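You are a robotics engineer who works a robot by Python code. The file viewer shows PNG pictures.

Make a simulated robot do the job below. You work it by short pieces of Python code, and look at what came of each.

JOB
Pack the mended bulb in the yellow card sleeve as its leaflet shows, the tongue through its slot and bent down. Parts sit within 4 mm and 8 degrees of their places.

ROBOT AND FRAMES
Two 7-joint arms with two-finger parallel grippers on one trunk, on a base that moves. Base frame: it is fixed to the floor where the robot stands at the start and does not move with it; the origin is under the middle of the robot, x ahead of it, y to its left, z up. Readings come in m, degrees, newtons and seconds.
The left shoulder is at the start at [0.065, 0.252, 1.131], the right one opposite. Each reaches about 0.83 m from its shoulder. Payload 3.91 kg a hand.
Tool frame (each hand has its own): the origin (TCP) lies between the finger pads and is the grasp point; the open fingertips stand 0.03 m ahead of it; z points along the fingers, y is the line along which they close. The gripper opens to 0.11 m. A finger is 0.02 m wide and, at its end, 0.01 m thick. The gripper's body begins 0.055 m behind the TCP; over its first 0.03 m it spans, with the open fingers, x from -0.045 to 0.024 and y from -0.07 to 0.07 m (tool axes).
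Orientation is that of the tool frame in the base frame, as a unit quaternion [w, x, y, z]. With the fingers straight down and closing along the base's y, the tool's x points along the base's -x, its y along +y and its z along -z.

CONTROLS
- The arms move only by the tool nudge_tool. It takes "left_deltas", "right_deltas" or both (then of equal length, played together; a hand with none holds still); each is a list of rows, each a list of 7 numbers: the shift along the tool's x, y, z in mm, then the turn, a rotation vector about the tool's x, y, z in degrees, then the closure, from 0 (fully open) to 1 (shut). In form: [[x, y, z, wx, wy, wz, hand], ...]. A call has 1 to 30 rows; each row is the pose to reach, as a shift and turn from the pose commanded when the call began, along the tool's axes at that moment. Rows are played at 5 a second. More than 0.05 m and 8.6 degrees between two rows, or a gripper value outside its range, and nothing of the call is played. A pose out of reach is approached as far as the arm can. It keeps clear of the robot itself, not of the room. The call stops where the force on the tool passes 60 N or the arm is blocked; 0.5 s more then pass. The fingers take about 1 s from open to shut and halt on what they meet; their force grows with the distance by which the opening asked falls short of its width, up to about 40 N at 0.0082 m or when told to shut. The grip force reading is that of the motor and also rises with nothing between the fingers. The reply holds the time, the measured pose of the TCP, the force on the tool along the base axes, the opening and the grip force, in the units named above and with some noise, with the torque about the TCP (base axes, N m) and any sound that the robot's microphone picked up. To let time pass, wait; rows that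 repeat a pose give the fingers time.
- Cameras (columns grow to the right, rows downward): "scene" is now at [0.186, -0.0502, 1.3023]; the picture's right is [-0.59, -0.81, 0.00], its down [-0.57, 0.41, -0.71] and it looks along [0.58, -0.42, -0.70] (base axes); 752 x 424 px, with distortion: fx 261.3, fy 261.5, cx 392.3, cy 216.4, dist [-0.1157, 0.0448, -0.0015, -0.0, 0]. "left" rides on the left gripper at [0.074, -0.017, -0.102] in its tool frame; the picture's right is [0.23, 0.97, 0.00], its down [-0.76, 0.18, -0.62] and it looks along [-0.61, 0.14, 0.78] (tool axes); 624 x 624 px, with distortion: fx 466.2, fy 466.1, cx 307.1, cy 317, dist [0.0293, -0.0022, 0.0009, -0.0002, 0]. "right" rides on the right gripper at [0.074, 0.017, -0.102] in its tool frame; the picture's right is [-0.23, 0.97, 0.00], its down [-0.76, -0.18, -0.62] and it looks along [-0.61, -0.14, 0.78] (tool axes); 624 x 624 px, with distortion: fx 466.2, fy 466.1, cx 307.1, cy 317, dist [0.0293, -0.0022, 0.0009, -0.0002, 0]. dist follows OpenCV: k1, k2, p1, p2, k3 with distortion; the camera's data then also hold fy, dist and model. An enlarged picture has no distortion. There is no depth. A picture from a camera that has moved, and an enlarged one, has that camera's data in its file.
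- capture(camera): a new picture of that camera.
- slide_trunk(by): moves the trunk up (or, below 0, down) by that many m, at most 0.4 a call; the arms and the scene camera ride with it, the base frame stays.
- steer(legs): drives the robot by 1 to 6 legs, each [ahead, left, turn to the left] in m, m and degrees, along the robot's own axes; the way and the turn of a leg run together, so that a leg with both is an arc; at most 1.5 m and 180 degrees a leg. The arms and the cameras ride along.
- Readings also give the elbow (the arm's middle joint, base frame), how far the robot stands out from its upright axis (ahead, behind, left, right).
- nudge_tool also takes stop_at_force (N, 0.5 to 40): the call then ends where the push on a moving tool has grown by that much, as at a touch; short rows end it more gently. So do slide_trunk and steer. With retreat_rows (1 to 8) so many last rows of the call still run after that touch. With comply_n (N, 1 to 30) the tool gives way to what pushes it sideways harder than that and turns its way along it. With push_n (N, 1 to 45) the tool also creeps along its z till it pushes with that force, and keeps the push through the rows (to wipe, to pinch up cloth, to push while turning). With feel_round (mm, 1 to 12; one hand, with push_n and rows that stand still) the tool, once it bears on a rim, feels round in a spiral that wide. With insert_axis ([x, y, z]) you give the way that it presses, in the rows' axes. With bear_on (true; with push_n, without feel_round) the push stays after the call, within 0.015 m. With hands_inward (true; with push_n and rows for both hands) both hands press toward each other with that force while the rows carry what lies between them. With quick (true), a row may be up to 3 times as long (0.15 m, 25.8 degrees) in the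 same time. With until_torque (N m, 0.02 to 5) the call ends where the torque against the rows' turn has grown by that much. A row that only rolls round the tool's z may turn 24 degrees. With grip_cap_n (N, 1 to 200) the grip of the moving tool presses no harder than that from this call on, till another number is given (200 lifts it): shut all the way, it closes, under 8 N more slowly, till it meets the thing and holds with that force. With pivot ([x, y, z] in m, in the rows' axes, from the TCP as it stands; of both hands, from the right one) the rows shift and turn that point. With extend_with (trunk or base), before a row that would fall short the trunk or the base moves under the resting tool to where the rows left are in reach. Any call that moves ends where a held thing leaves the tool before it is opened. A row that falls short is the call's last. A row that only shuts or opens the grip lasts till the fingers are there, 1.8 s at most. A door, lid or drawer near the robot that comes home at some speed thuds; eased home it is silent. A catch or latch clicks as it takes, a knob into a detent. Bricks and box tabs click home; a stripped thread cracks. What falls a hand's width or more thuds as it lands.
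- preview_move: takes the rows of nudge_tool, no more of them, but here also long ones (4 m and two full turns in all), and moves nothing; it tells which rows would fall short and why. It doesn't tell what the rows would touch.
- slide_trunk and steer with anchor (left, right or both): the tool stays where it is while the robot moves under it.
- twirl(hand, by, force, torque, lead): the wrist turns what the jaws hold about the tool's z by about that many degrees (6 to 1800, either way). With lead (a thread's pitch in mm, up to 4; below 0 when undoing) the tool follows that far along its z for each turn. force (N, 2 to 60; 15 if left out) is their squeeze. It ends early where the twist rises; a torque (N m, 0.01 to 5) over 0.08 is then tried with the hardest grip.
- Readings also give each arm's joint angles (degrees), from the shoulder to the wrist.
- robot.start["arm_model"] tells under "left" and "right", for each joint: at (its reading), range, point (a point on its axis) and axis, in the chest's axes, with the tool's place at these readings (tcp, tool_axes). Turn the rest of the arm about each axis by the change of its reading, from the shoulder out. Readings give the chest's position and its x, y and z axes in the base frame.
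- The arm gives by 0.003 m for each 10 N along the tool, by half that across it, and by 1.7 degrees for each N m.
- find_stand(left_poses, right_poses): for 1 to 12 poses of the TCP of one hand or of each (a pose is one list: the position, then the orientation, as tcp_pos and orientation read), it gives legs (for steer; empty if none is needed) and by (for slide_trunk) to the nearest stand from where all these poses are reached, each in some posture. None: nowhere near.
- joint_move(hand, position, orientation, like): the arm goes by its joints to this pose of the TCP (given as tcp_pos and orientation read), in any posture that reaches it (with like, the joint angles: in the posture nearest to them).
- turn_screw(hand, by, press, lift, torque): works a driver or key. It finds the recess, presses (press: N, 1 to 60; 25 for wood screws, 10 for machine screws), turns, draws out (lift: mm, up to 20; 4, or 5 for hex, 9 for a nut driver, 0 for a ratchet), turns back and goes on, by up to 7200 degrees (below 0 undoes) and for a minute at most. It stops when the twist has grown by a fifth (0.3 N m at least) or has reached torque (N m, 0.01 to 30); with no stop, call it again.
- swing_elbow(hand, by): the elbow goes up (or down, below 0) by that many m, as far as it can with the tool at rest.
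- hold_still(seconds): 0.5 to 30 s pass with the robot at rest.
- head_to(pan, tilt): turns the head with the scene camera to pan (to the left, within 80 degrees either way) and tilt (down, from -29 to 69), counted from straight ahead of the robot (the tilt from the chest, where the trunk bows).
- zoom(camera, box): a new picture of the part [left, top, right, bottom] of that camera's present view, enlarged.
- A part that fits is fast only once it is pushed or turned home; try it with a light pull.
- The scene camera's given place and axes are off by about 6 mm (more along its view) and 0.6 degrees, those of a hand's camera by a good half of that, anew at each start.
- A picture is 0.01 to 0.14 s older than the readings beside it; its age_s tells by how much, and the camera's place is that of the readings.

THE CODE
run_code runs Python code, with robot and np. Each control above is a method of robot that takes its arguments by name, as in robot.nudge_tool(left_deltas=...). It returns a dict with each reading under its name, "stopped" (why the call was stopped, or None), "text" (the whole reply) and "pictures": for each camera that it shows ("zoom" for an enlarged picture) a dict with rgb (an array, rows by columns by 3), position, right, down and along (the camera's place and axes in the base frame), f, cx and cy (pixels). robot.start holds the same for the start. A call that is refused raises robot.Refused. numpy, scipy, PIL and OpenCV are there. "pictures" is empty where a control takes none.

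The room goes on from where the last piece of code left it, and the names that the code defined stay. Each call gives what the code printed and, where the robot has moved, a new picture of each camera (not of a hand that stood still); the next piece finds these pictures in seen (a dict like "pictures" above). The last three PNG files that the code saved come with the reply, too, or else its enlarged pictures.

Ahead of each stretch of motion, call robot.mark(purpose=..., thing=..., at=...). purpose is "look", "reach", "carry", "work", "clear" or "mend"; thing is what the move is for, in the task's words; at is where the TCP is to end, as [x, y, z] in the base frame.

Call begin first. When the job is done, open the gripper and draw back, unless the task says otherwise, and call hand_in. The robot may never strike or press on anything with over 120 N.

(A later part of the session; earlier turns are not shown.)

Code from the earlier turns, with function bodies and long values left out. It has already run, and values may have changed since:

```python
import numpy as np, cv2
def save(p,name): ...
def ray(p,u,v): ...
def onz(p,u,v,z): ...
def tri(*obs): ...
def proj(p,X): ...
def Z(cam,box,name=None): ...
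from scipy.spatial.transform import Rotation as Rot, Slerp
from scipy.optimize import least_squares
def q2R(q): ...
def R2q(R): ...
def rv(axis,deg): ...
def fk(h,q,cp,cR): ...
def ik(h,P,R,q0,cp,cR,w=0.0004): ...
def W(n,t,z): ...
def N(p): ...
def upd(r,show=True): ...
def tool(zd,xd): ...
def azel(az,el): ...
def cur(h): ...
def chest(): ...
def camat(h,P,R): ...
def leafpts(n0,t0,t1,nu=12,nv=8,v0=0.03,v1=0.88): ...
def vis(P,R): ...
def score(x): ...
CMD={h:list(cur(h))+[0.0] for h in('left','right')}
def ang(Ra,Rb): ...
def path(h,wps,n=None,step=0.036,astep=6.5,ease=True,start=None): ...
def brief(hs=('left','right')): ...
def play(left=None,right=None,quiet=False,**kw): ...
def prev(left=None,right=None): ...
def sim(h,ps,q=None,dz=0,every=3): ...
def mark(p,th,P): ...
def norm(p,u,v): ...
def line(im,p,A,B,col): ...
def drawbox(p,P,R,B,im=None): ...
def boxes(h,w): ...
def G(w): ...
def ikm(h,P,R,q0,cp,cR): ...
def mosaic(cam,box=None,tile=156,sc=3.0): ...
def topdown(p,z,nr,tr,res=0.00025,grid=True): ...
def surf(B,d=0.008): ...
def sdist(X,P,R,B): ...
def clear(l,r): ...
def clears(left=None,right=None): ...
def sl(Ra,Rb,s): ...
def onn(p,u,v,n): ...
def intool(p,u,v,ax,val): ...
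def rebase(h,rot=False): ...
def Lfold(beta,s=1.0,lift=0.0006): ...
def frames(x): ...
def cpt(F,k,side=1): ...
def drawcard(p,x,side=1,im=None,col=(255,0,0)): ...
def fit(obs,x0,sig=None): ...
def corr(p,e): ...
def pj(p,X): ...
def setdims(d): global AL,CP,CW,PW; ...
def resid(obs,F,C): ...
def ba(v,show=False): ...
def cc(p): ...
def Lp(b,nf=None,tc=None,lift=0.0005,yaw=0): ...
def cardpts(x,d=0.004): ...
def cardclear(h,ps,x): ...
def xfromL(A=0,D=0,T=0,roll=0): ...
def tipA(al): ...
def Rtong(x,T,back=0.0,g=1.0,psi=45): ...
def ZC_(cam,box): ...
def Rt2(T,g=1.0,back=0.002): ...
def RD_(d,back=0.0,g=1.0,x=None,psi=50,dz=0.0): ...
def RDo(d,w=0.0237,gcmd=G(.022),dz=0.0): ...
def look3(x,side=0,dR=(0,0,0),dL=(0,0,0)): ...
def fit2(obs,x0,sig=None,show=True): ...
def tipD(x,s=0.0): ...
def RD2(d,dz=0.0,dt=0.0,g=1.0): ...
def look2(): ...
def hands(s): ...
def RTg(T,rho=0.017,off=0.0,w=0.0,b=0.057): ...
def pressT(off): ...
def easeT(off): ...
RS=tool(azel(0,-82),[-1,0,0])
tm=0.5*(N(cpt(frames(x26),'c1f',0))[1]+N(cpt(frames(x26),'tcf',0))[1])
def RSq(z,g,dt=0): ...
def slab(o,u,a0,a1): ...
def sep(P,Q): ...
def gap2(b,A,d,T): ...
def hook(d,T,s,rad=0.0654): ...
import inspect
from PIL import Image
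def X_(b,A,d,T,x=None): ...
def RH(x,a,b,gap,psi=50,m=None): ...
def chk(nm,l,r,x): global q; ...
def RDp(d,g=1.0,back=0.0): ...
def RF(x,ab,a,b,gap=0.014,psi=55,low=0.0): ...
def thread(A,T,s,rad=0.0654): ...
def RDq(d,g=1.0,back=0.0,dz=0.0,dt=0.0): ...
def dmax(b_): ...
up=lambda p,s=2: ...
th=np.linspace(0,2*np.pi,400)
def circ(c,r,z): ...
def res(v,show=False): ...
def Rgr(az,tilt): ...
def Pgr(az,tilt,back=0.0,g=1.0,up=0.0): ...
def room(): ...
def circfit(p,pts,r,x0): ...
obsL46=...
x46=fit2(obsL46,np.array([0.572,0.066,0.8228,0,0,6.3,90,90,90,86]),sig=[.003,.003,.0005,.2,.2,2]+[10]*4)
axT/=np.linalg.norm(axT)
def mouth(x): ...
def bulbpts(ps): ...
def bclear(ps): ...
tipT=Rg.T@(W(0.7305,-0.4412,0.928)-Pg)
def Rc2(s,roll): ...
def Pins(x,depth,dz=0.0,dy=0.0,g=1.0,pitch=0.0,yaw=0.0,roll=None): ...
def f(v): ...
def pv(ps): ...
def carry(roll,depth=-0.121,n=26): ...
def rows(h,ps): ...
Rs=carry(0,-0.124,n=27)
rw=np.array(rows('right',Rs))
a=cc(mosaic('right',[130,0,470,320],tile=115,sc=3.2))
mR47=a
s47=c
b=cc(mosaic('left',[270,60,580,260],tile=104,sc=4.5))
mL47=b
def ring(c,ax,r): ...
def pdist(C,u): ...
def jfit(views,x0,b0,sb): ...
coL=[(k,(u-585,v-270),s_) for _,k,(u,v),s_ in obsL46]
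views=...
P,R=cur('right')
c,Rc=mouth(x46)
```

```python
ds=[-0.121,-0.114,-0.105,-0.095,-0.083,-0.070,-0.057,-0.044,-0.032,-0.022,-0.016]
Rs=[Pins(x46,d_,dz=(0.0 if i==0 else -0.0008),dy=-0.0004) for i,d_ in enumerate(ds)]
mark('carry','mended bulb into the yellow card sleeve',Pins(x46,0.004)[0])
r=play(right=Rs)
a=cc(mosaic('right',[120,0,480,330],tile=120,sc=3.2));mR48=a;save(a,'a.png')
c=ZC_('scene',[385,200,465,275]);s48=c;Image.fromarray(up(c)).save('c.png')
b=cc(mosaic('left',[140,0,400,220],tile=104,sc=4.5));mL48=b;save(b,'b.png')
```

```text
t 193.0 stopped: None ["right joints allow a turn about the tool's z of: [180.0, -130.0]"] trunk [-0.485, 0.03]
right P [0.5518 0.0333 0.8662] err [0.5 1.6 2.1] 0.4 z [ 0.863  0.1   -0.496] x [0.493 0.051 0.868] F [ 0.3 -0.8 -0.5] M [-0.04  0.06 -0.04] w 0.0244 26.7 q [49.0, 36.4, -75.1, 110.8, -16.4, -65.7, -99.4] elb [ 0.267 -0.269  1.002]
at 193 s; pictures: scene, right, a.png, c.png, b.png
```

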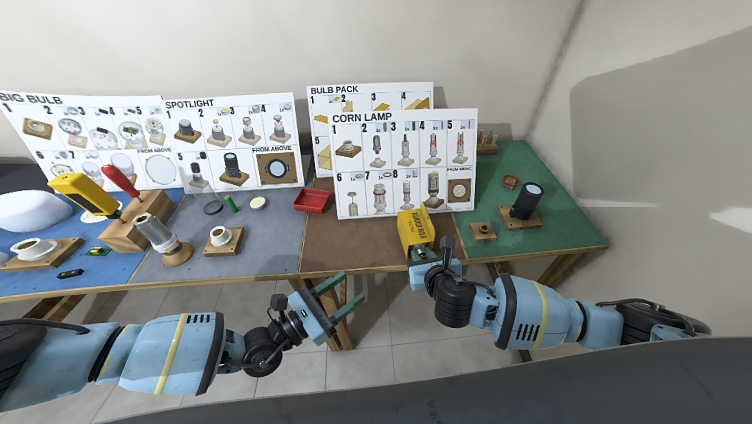

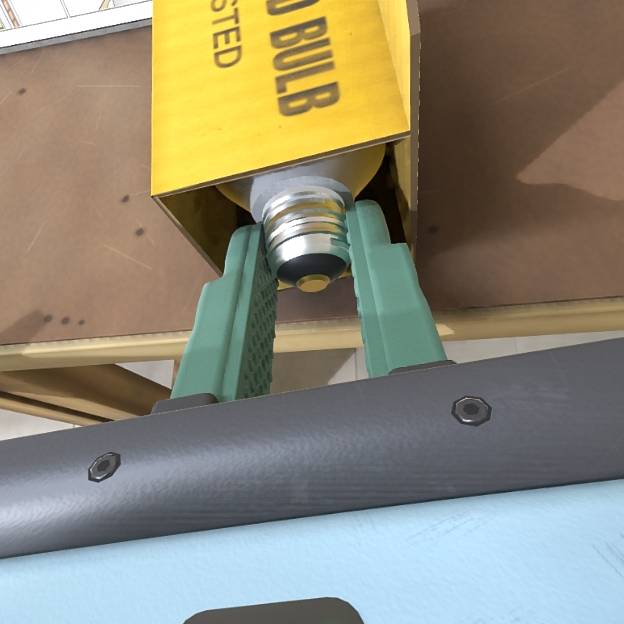

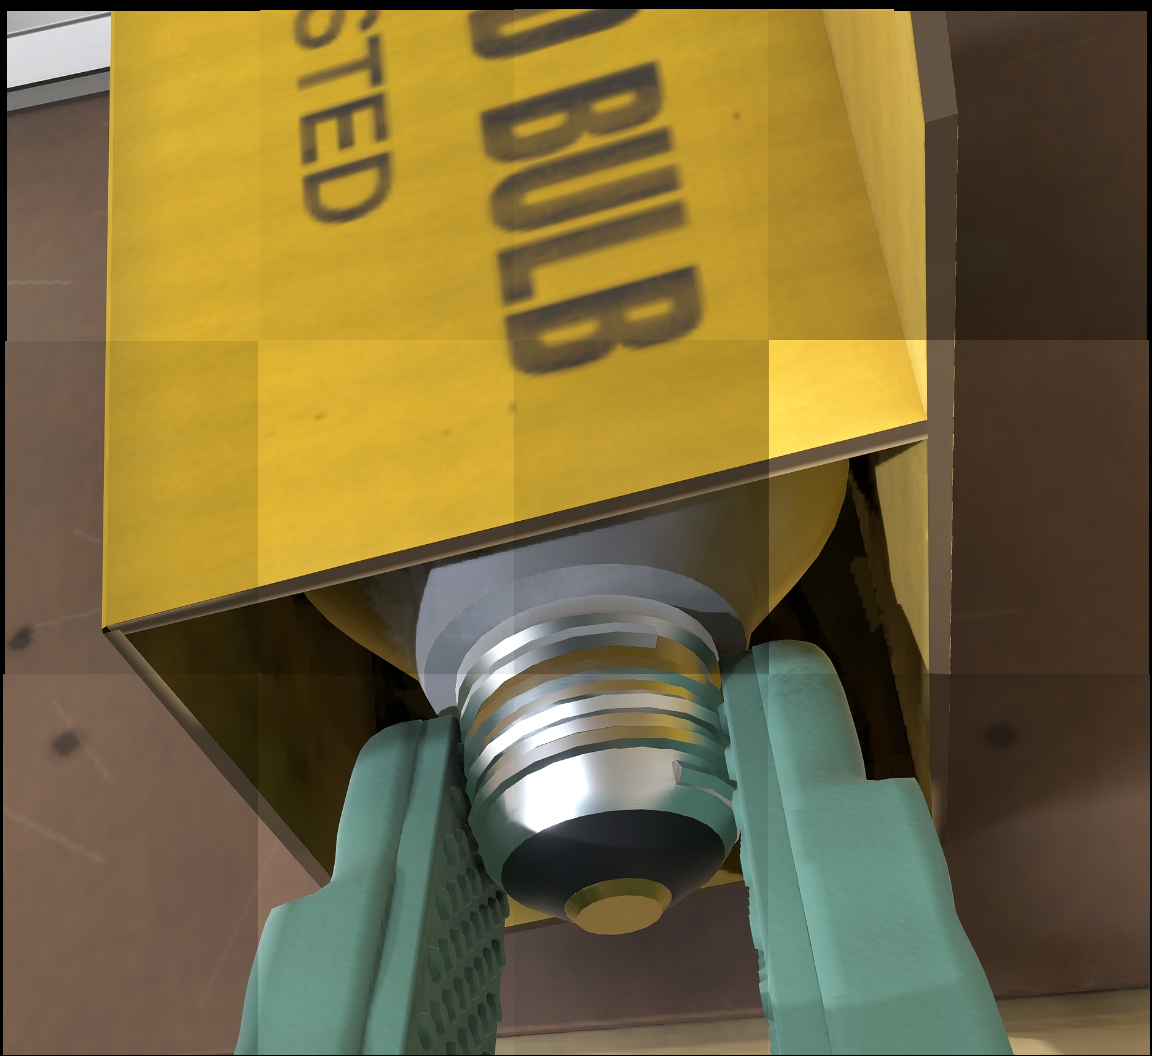

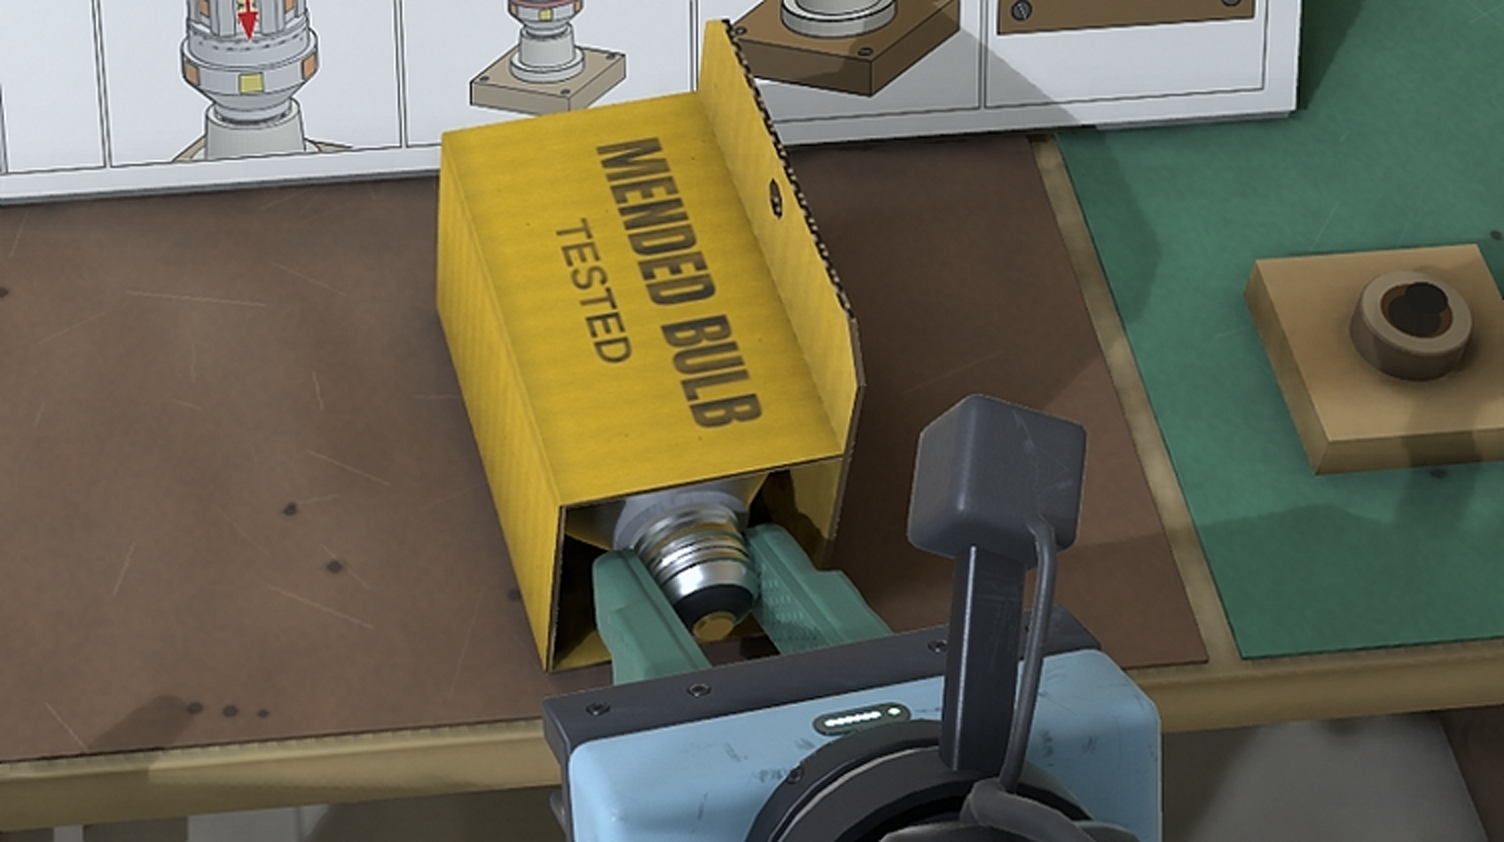

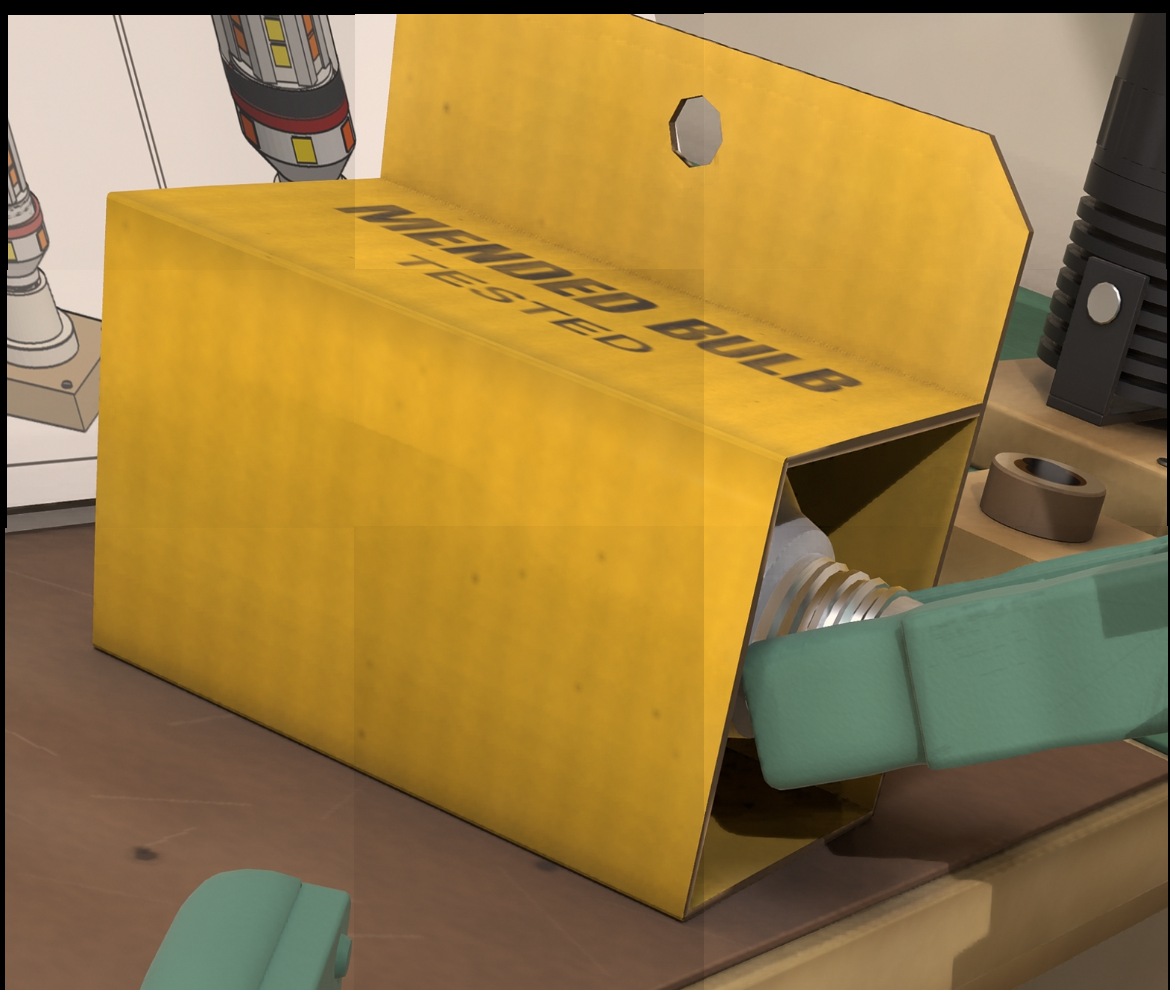

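```python
views=[(mL48,1,0.7,[(k,uv,s_) for _,k,uv,s_ in obsL46],{}),
(s48,2,0.6,[('c1f',(563,506),0),('c2f',(549,669),0),('af',(843,455),-1),('c1b',(443,133),-1),('c2b',(436,307),-1),('ab',(699,92),-1)],dict(tip=(714,628),bk=[(675,608),(710,585),(748,592)])),
(mR48,1,0.5,[('c1f',(113,630),0),('af',(927,420),-1),('af',(927,439),1),('fr',(925,122),1),('fr',(957,113),-1),(('c1f','c1b'),(111,13),-1),(('c1f','c2f'),(320,888),-1),(('c2f','c3f'),(506,926),1),(('c2f','c3f'),(743,880),1)],dict(tip=(618,915),sh=[(849,465),(305,596)],bk=[(502,885),(540,832),(620,809),(690,823),(724,852)]))]
P,R=cur('right');c,Rc=mouth(x46);kin=Rc.T@(P+R@(tipT+0.08*axT)-c)-[.08,0,0];print('by kinematics',np.round(kin*1000,1))
x48,b48=jfit(views,x46,np.r_[kin,-0.2,0.1,0.0294,0.106,0.0452,0.008,0.0265,0.0165],[.005,.005,.005,.3,.3,.0003,.001,.0005,.002,.002,.001])
bias=b48[0]-kin[0];print('bias',bias)
if abs(bias)<0.003:
    dF=0.0042-bias-0.0003
    Rs=[Pins(x46,d_,dz=z_,dy=-0.0008) for d_,z_ in((-0.013,-0.0012),(-0.007,-0.0016),(-0.001,-0.002),(dF-0.001,-0.0022),(dF,-0.0028))]
    r=play(right=Rs)
    a=cc(mosaic('right',[120,60,480,390],tile=120,sc=3.2));mR49=a;save(a,'a.png')
    c=ZC_('scene',[385,200,465,275]);s49=c;Image.fromarray(up(c)).save('c.png')
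    b=cc(mosaic('left',[140,0,400,220],tile=104,sc=4.5));mL49=b;save(b,'b.png')
    P,R=cur('right');c,Rc=mouth(x46);kin=Rc.T@(P+R@(tipT+0.08*axT)-c)-[.08,0,0];print('by kinematics',np.round(kin*1000,1))
```

```text
by kinematics [-15.3   1.3   1.7]
sleeve [0.572  0.067  0.8228] [-0.   0.1  6.3 89.7 89.2 90.3 86. ]
bulb depth,y,z [-16.8  -0.    0.2] yaw,pitch [-0. -0.] R,L,s1,rho,sn,rn [ 29.3 106.   45.2   8.   26.5  16.5] rms 0.56 max 2.0
bias -0.001531630856164673
t 194.3 stopped: None ["right joints allow a turn about the tool's z of: [180.0, -130.0]"] trunk [-0.485, 0.03]
right P [0.5734 0.0333 0.8637] err [ 0.7 -0.3  1.6] 0.5 z [ 0.863  0.099 -0.496] x [0.494 0.05  0.868] F [-0.2  0.7 -0.6] M [-0.02  0.05 -0.01] w 0.0244 26.8 q [50.7, 34.9, -74.6, 106.7, -14.7, -63.3, -100.0] elb [ 0.277 -0.261  1.006]
by kinematics [ 6.2 -1.2 -0.8]
at 194 s; pictures: scene, right, a.png, c.png, b.png
```

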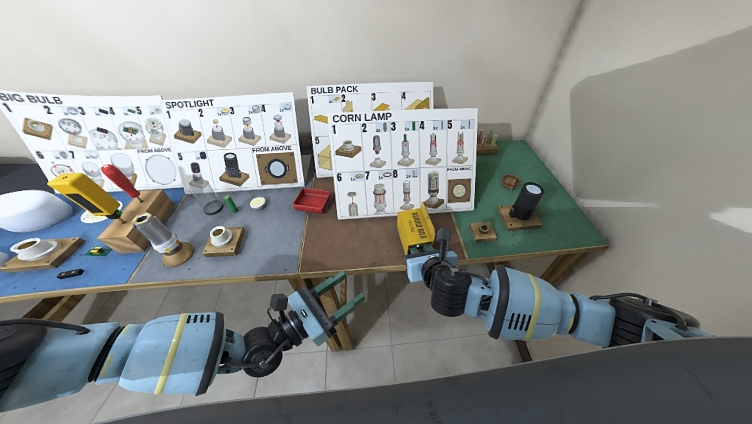

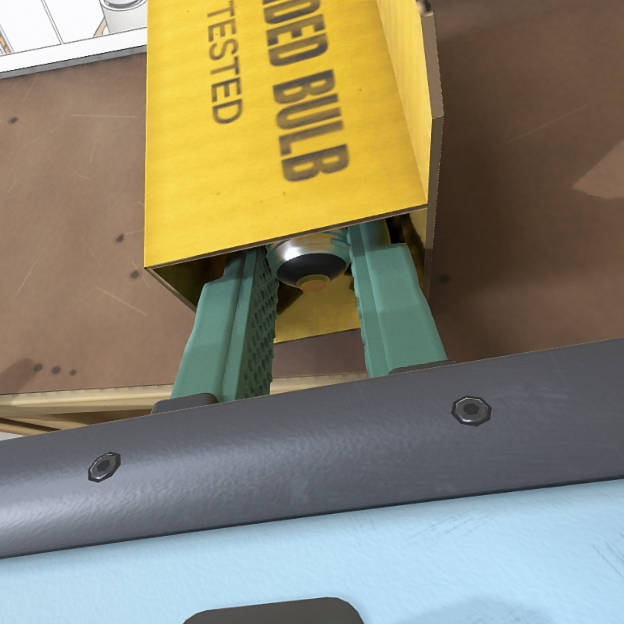

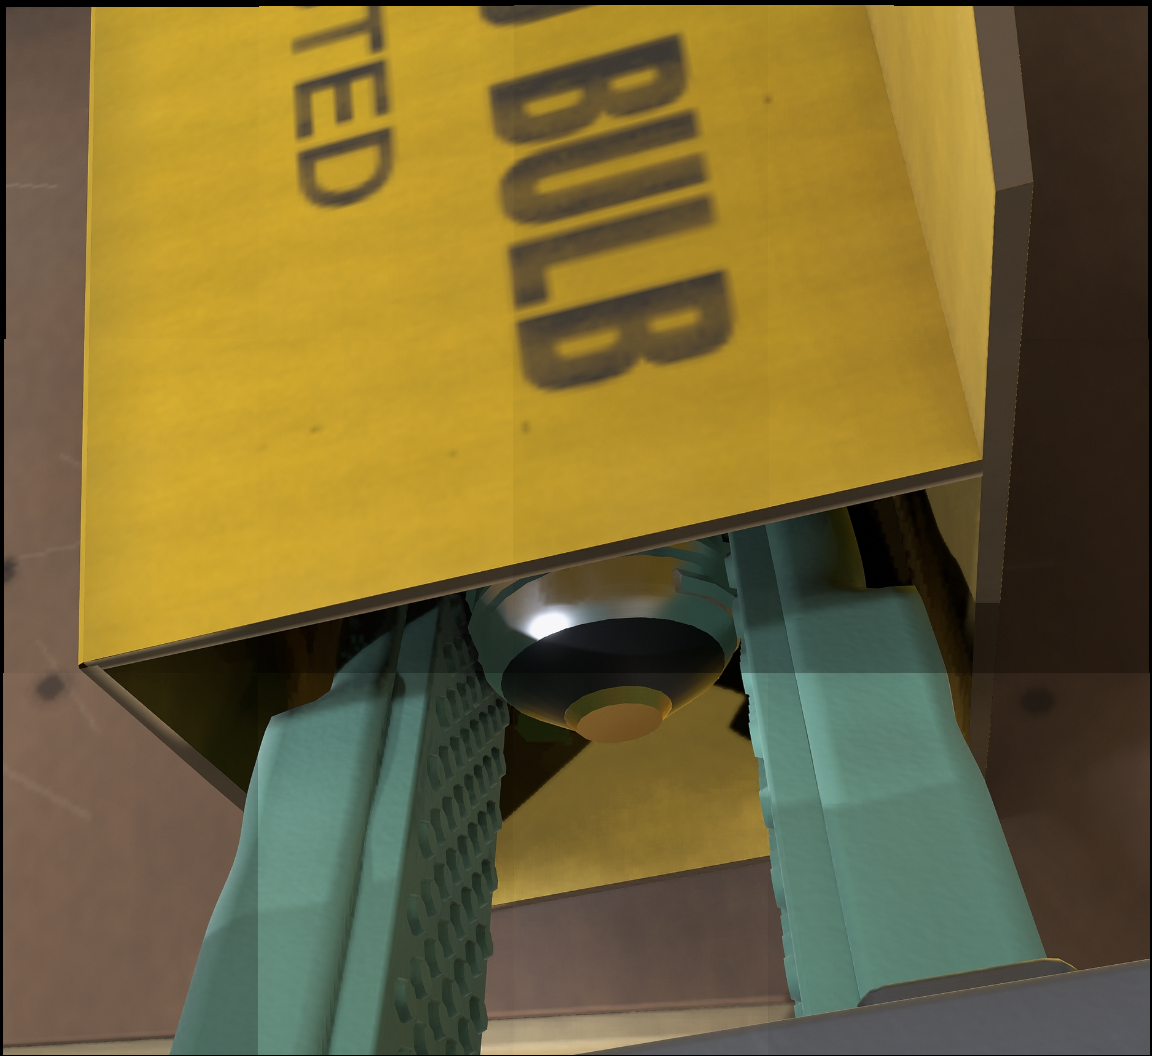

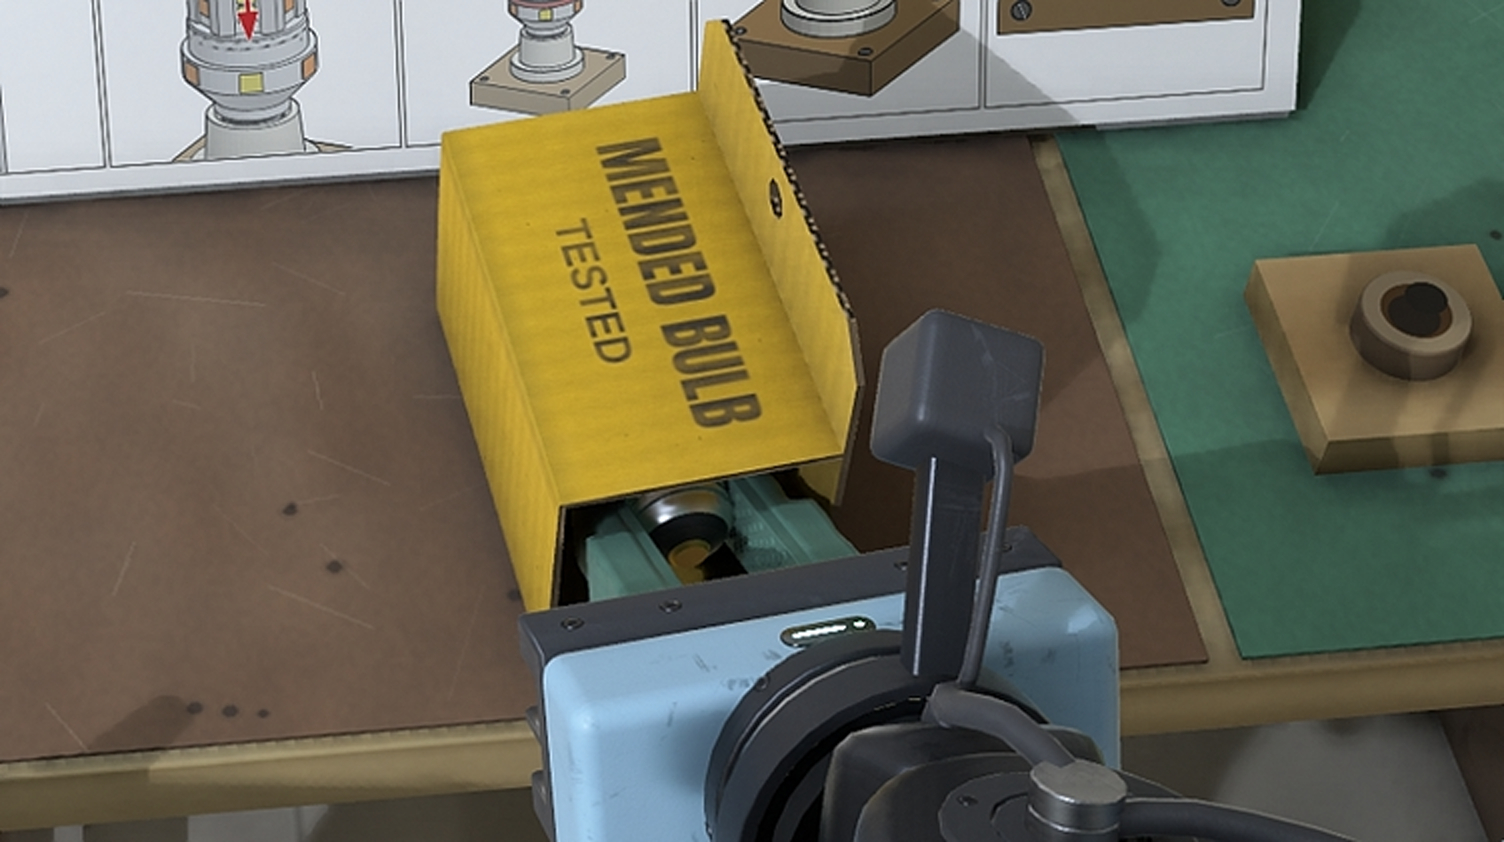

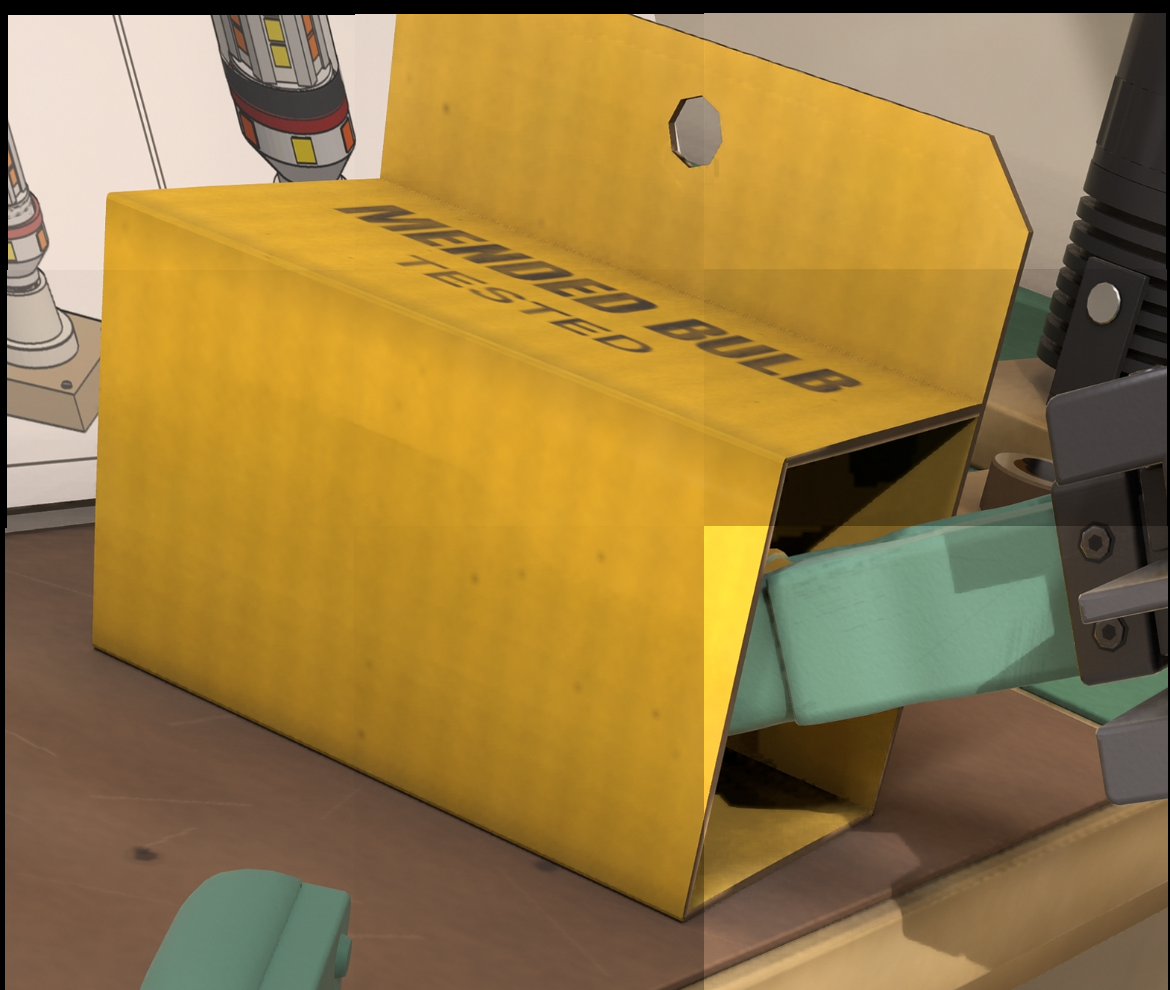

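```python
views=[(mL49,1,0.7,[(k,uv,s_) for _,k,uv,s_ in obsL46],{}),
(s49,2,0.6,[('c1f',(563,506),0),('c2f',(549,669),0),('af',(843,455),-1),('c1b',(443,133),-1),('c2b',(436,307),-1),('ab',(699,92),-1)],dict(tip=(690,556),bk=[(653,533),(688,513),(724,521)])),
(mR49,1,0.5,[('c1f',(91,666),0),('af',(983,459),-1),('af',(982,476),1),('fr',(995,191),1),('fr',(1033,181),-1),(('c1f','c1b'),(91,8),-1),(('c1f','c2f'),(243,813),-1),(('c2f','c3f'),(494,905),1),(('c2f','c3f'),(768,855),1)],dict(tip=(618,723),bk=[(502,693),(540,640),(620,617),(690,631),(724,660)]))]
x49,b49=jfit(views,x46,np.r_[kin,-0.1,0.1,0.0294,0.106,0.0452,0.008,0.0265,0.0165],[.005,.005,.005,.3,.3,.0003,.001,.0005,.002,.002,.001])
```

```text
sleeve [0.572  0.0671 0.8228] [-0.   0.1  6.3 89.7 89.2 90.3 86. ]
bulb depth,y,z [ 4.4 -0.7 -1.3] yaw,pitch [-0.1 -0. ] R,L,s1,rho,sn,rn [ 29.4 106.   45.2   8.   26.5  16.5] rms 0.58 max 2.1
at 194 s; pictures: none, as the robot has not moved
```

```python
Rs=[Pins(x46,dF,dz=-0.0028,dy=-0.0008,g=G(0.031))]
Rs+=[Pins(x46,d_,dz=z_,dy=-0.0003,g=G(g_)) for d_,z_,g_ in((dF-0.003,-0.0025,0.031),(dF-0.012,-0.001,0.031),(dF-0.026,0.002,0.035))]
Rend=(W(0.485,-0.055,0.89),tool(azel(20,-8),[0,0,1]),G(0.06))
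Rs+=path('right',[Pins(x46,-0.045,dz=0.008,dy=-0.003,g=G(0.042)),Rend],start=Rs[-1],n=7,ease=False)
Rs.insert(-1,(0.3*Rs[-2][0]+0.7*Rs[-1][0],sl(Rs[-2][1],Rs[-1][1],0.7),G(0.06)))
print([min(cardclear('right',ps,x46).values()) for ps in Rs]);clears(None,Rs);t_=pv(Rs);print(t_)
if 'every row' in t_:
    mark('clear','mended bulb',Rend[0])
    r=play(right=Rs)
    c=ZC_('scene',[385,200,465,275]);s50=c;Image.fromarray(up(c)).save('c.png')
    b=cc(mosaic('left',[140,0,400,220],tile=104,sc=4.5));mL50=b;save(b,'b.png')
    a=cc(mosaic('right',[170,0,430,280],tile=104,sc=4.5));mR50=a;save(a,'a.png')
```

```text
[1, 2, 7, 5, 22, 39, 51, 61, 69, 74, 77, 78]
hand-hand [94, 93, 93, 93, 96, 105, 121, 138, 157, 175, 185, 191]
L-room [67, 67, 67, 67, 67, 67, 67, 67, 67, 67, 67, 67]
R-room [16, 17, 18, 21, 28, 40, 49, 55, 58, 60, 61, 62]
every row is in reach
t 197.6 stopped: None ["right joints allow a turn about the tool's z of: [360.0, -110.0]"] trunk [-0.485, 0.03]
right P [ 0.4832 -0.0549  0.8899] err [-1.8  0.1 -0.1] 0.3 z [ 0.931  0.338 -0.134] x [0.126 0.045 0.991] F [-0.3 -0.9  0.2] M [-0.02 -0.01  0.02] w 0.0594 0.0 q [34.6, 58.9, -74.3, 118.4, -63.7, -46.3, -67.5] elb [ 0.18  -0.367  1.05 ]
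at 198 s; pictures: scene, right, c.png, b.png, a.png
```

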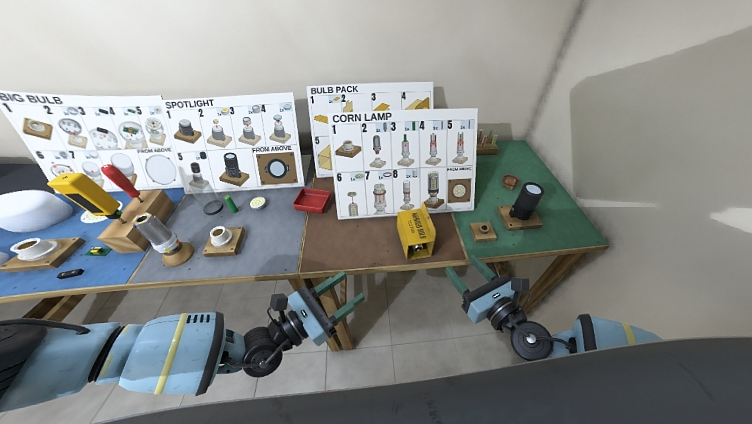

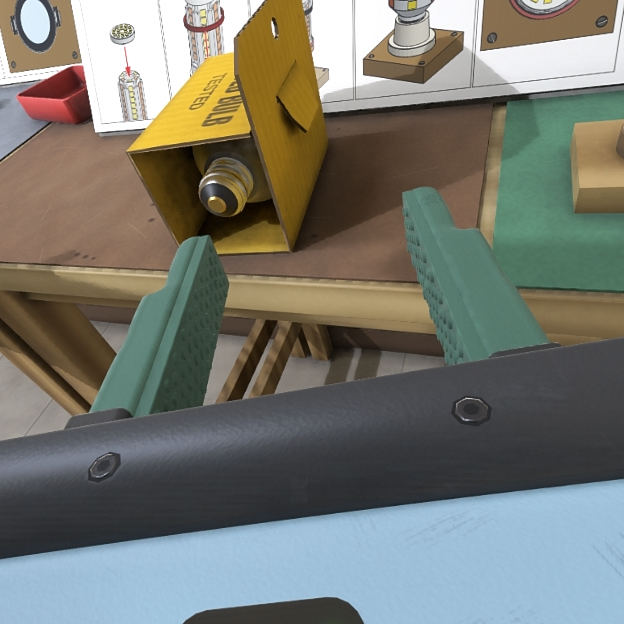

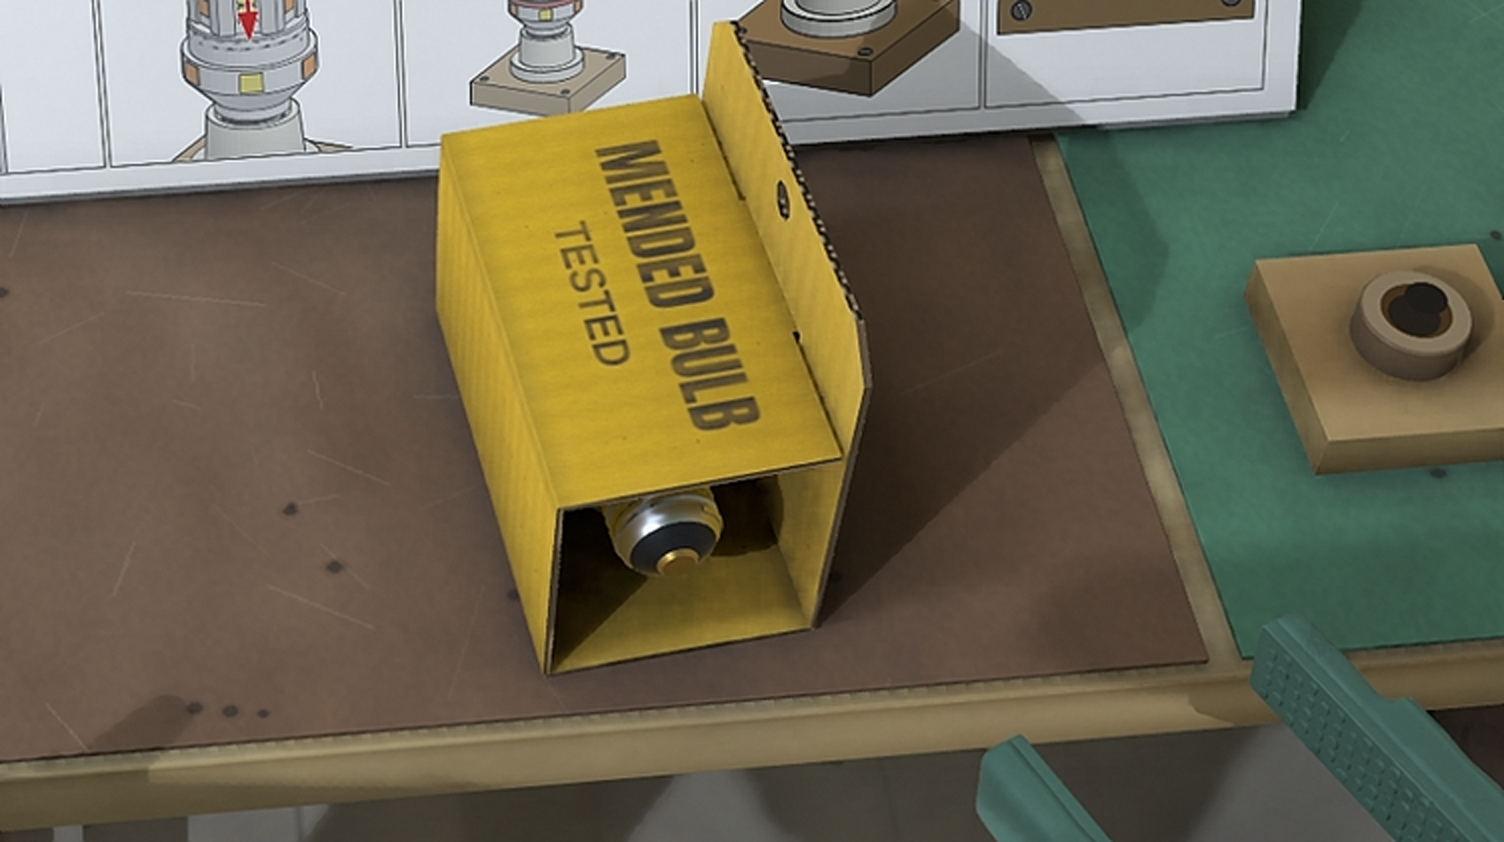

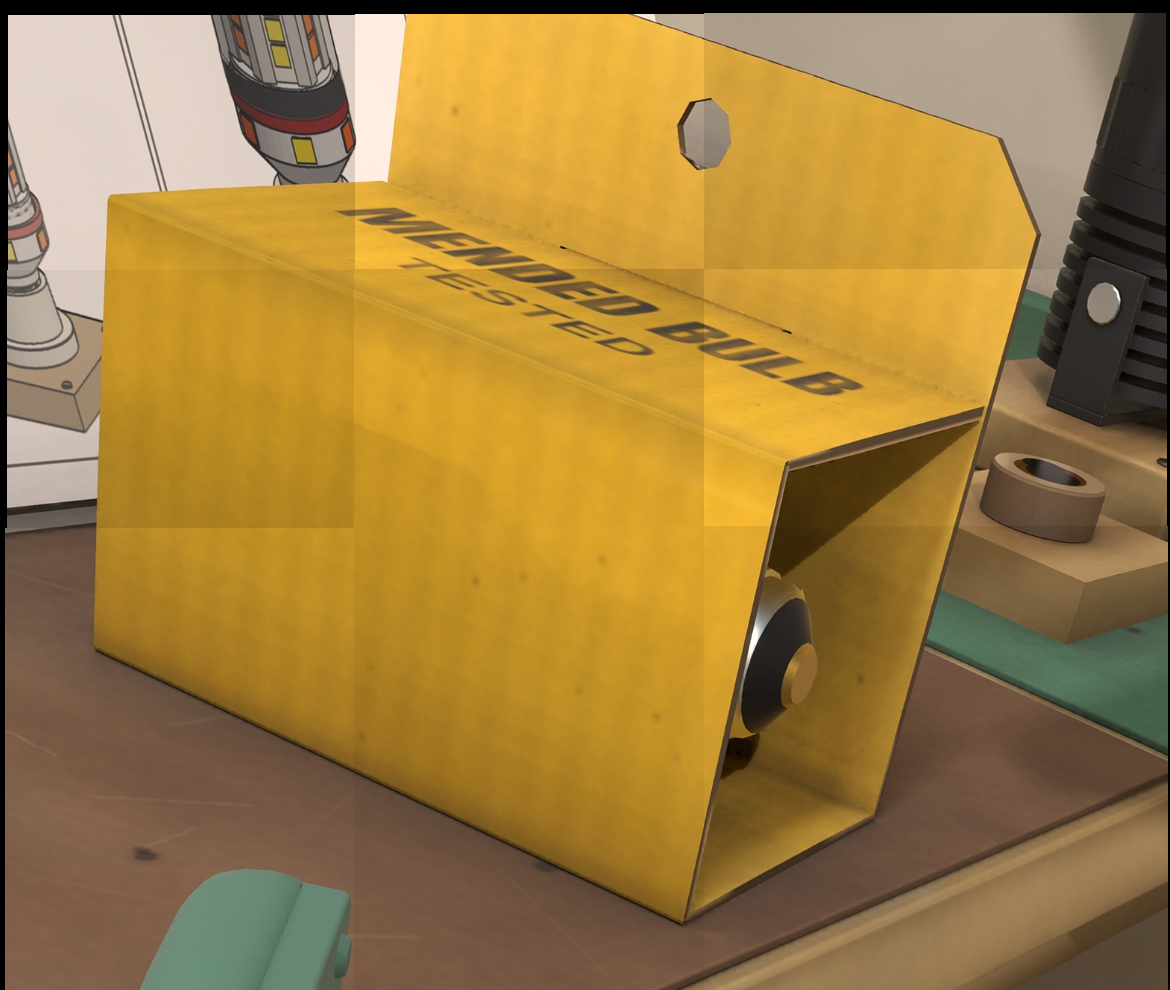

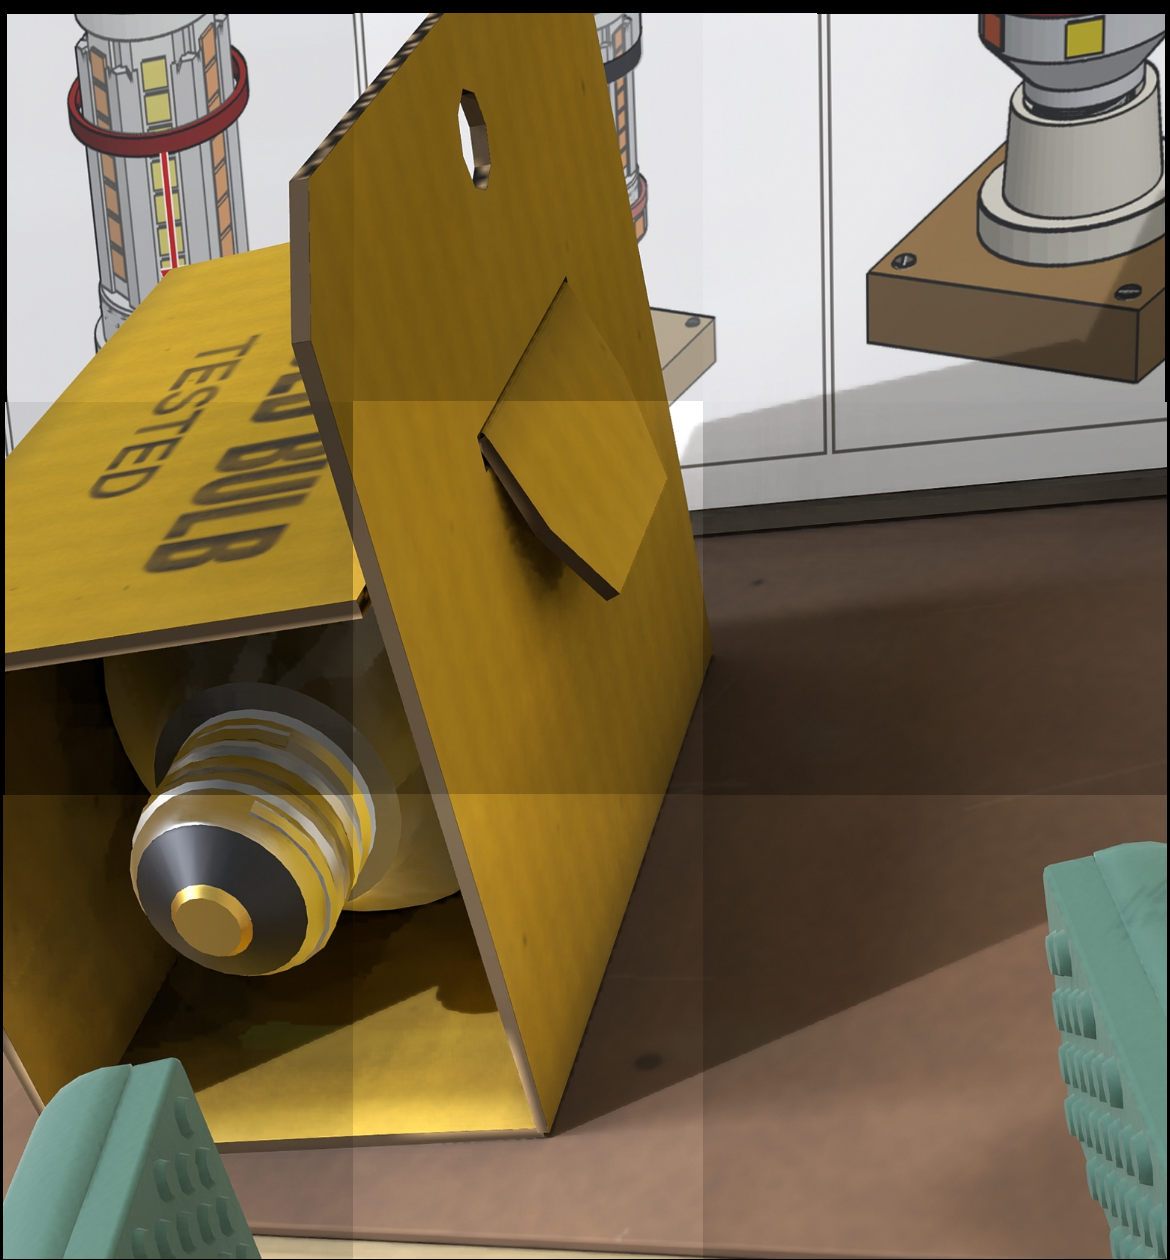

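```python
coL=[('c1f',(788,467),0),('c2f',(684,920),0),('c3f',(873,818),0),('af',(983,407),-1),('ab',(384,181),-1),('c1b',(109,196),-1),('c2b',(94,650),-1),('fr',(1036,235),1),('fr2',(998,139),1)]
coS=[('c1f',(560,509),0),('c2f',(547,671),0),('c3f',(815,626),0),('af',(840,459),-1),('c1b',(443,135),-1),('c2b',(436,309),-1),('ab',(697,95),-1)]
coR=[('af',(357,600),-1),('af',(363,617),1),('c3f',(545,1134),0),('c3b',(713,657),-1),('fr',(310,341),-1),('fr',(292,343),1),('fr2',(308,178),-1),('fr2',(290,182),1),('c1b',(168,269),-1),(('c1f','af'),(5,654),-1),(('c3b','br'),(593,13),-1),('tf',(619,593),-1),('tf',(607,601),1),('tb',(667,477),-1),('tf2',(551,530),-1),('tcf',(484,434),-1)]
x50=fit2([(mL50,)+o for o in coL]+[(mR50,)+o for o in coR],X_(89.5,89.2,89.5,70,x49),sig=[.003,.003,.0005,.2,.2,2]+[10]*4)
views=[(mL50,1,0.7,coL,dict(tip=(803,674))),(s50,2,0.6,coS,dict(tip=(679,565))),(mR50,1,0.5,coR,dict(tip=(208,927),bk=[(137,880),(160,833),(200,824),(270,852),(308,918),(290,964),(250,975)],nk=[(155,750),(190,697),(255,682),(340,713),(401,820)],sh=[(105,680),(125,750),(380,911),(455,893)]))]
x50b,b50=jfit(views,x50,[0.004,0,-0.0024,0,0,0.0294,0.106,0.0452,0.008,0.0265,0.0168],[.005,.005,.003,2,1,.0003,.001,.0005,.002,.001,.0006])
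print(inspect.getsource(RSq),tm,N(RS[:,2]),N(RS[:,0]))
```

```text
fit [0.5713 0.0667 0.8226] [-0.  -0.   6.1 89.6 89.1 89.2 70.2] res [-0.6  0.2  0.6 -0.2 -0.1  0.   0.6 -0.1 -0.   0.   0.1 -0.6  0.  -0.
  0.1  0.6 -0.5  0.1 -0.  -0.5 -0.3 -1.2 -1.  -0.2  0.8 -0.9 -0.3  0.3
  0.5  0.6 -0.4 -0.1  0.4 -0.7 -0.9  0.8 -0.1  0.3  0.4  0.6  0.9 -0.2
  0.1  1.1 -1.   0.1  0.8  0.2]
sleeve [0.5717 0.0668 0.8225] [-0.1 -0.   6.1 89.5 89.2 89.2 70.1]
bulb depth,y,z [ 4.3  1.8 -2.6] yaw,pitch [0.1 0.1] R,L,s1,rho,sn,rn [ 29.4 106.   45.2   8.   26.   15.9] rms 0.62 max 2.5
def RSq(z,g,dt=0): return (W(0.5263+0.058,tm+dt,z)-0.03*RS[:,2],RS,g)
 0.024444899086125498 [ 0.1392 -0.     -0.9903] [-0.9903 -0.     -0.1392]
at 198 s; pictures: none, as the robot has not moved
```

```python
c,Rc=mouth(x50b);Rq=tool(azel(6.1,-10),[0,0,1])
def Psq(b_,g): return (c+Rc@[b_,-0.0004,0.0275]-0.03*Rq[:,2],Rq,g)
Rs=path('right',[Psq(-0.025,G(0.09)),Psq(0.024,G(0.083))],n=8)
Rs=[(P,R,G(0.09) if i<6 else g) for i,(P,R,g) in enumerate(Rs)]
cl=[min(cardclear('right',ps,x50b).values()) for ps in Rs];print(cl);clears(None,Rs);t_=pv(Rs);print(t_)
if 'every row' in t_ and min(cl)>=5:
    mark('mend','yellow card sleeve',Rs[-1][0])
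    r=play(right=Rs+[Psq(0.024,1.0)],grip_cap_n=7)
    a=cc(mosaic('right',[100,0,560,330],tile=125,sc=2.8));mR51=a;save(a,'a.png')
    c_=ZC_('scene',[385,200,465,275]);Image.fromarray(up(c_)).save('c.png')
```

```text
[76, 67, 55, 41, 26, 10, 8, 8]
hand-hand [165, 145, 125, 106, 93, 90, 92, 93]
L-room [67, 67, 67, 67, 67, 67, 67, 67]
R-room [59, 57, 55, 53, 51, 51, 51, 51]
every row is in reach
t 201.0 stopped: None ["right joints allow a turn about the tool's z of: [210.0, -130.0]"] trunk [-0.485, 0.03]
right P [0.5697 0.0324 0.8878] err [ 0.1 -1.1 -0.1] 0.4 z [ 0.98   0.102 -0.171] x [0.17  0.012 0.985] F [-0.1 -0.   0.6] M [-0.04 -0.03  0.  ] w 0.0672 9.3 q [42.5, 34.0, -71.7, 105.2, -44.9, -60.1, -87.7] elb [ 0.247 -0.258  0.982]
at 201 s; pictures: scene, right, a.png, c.png
```

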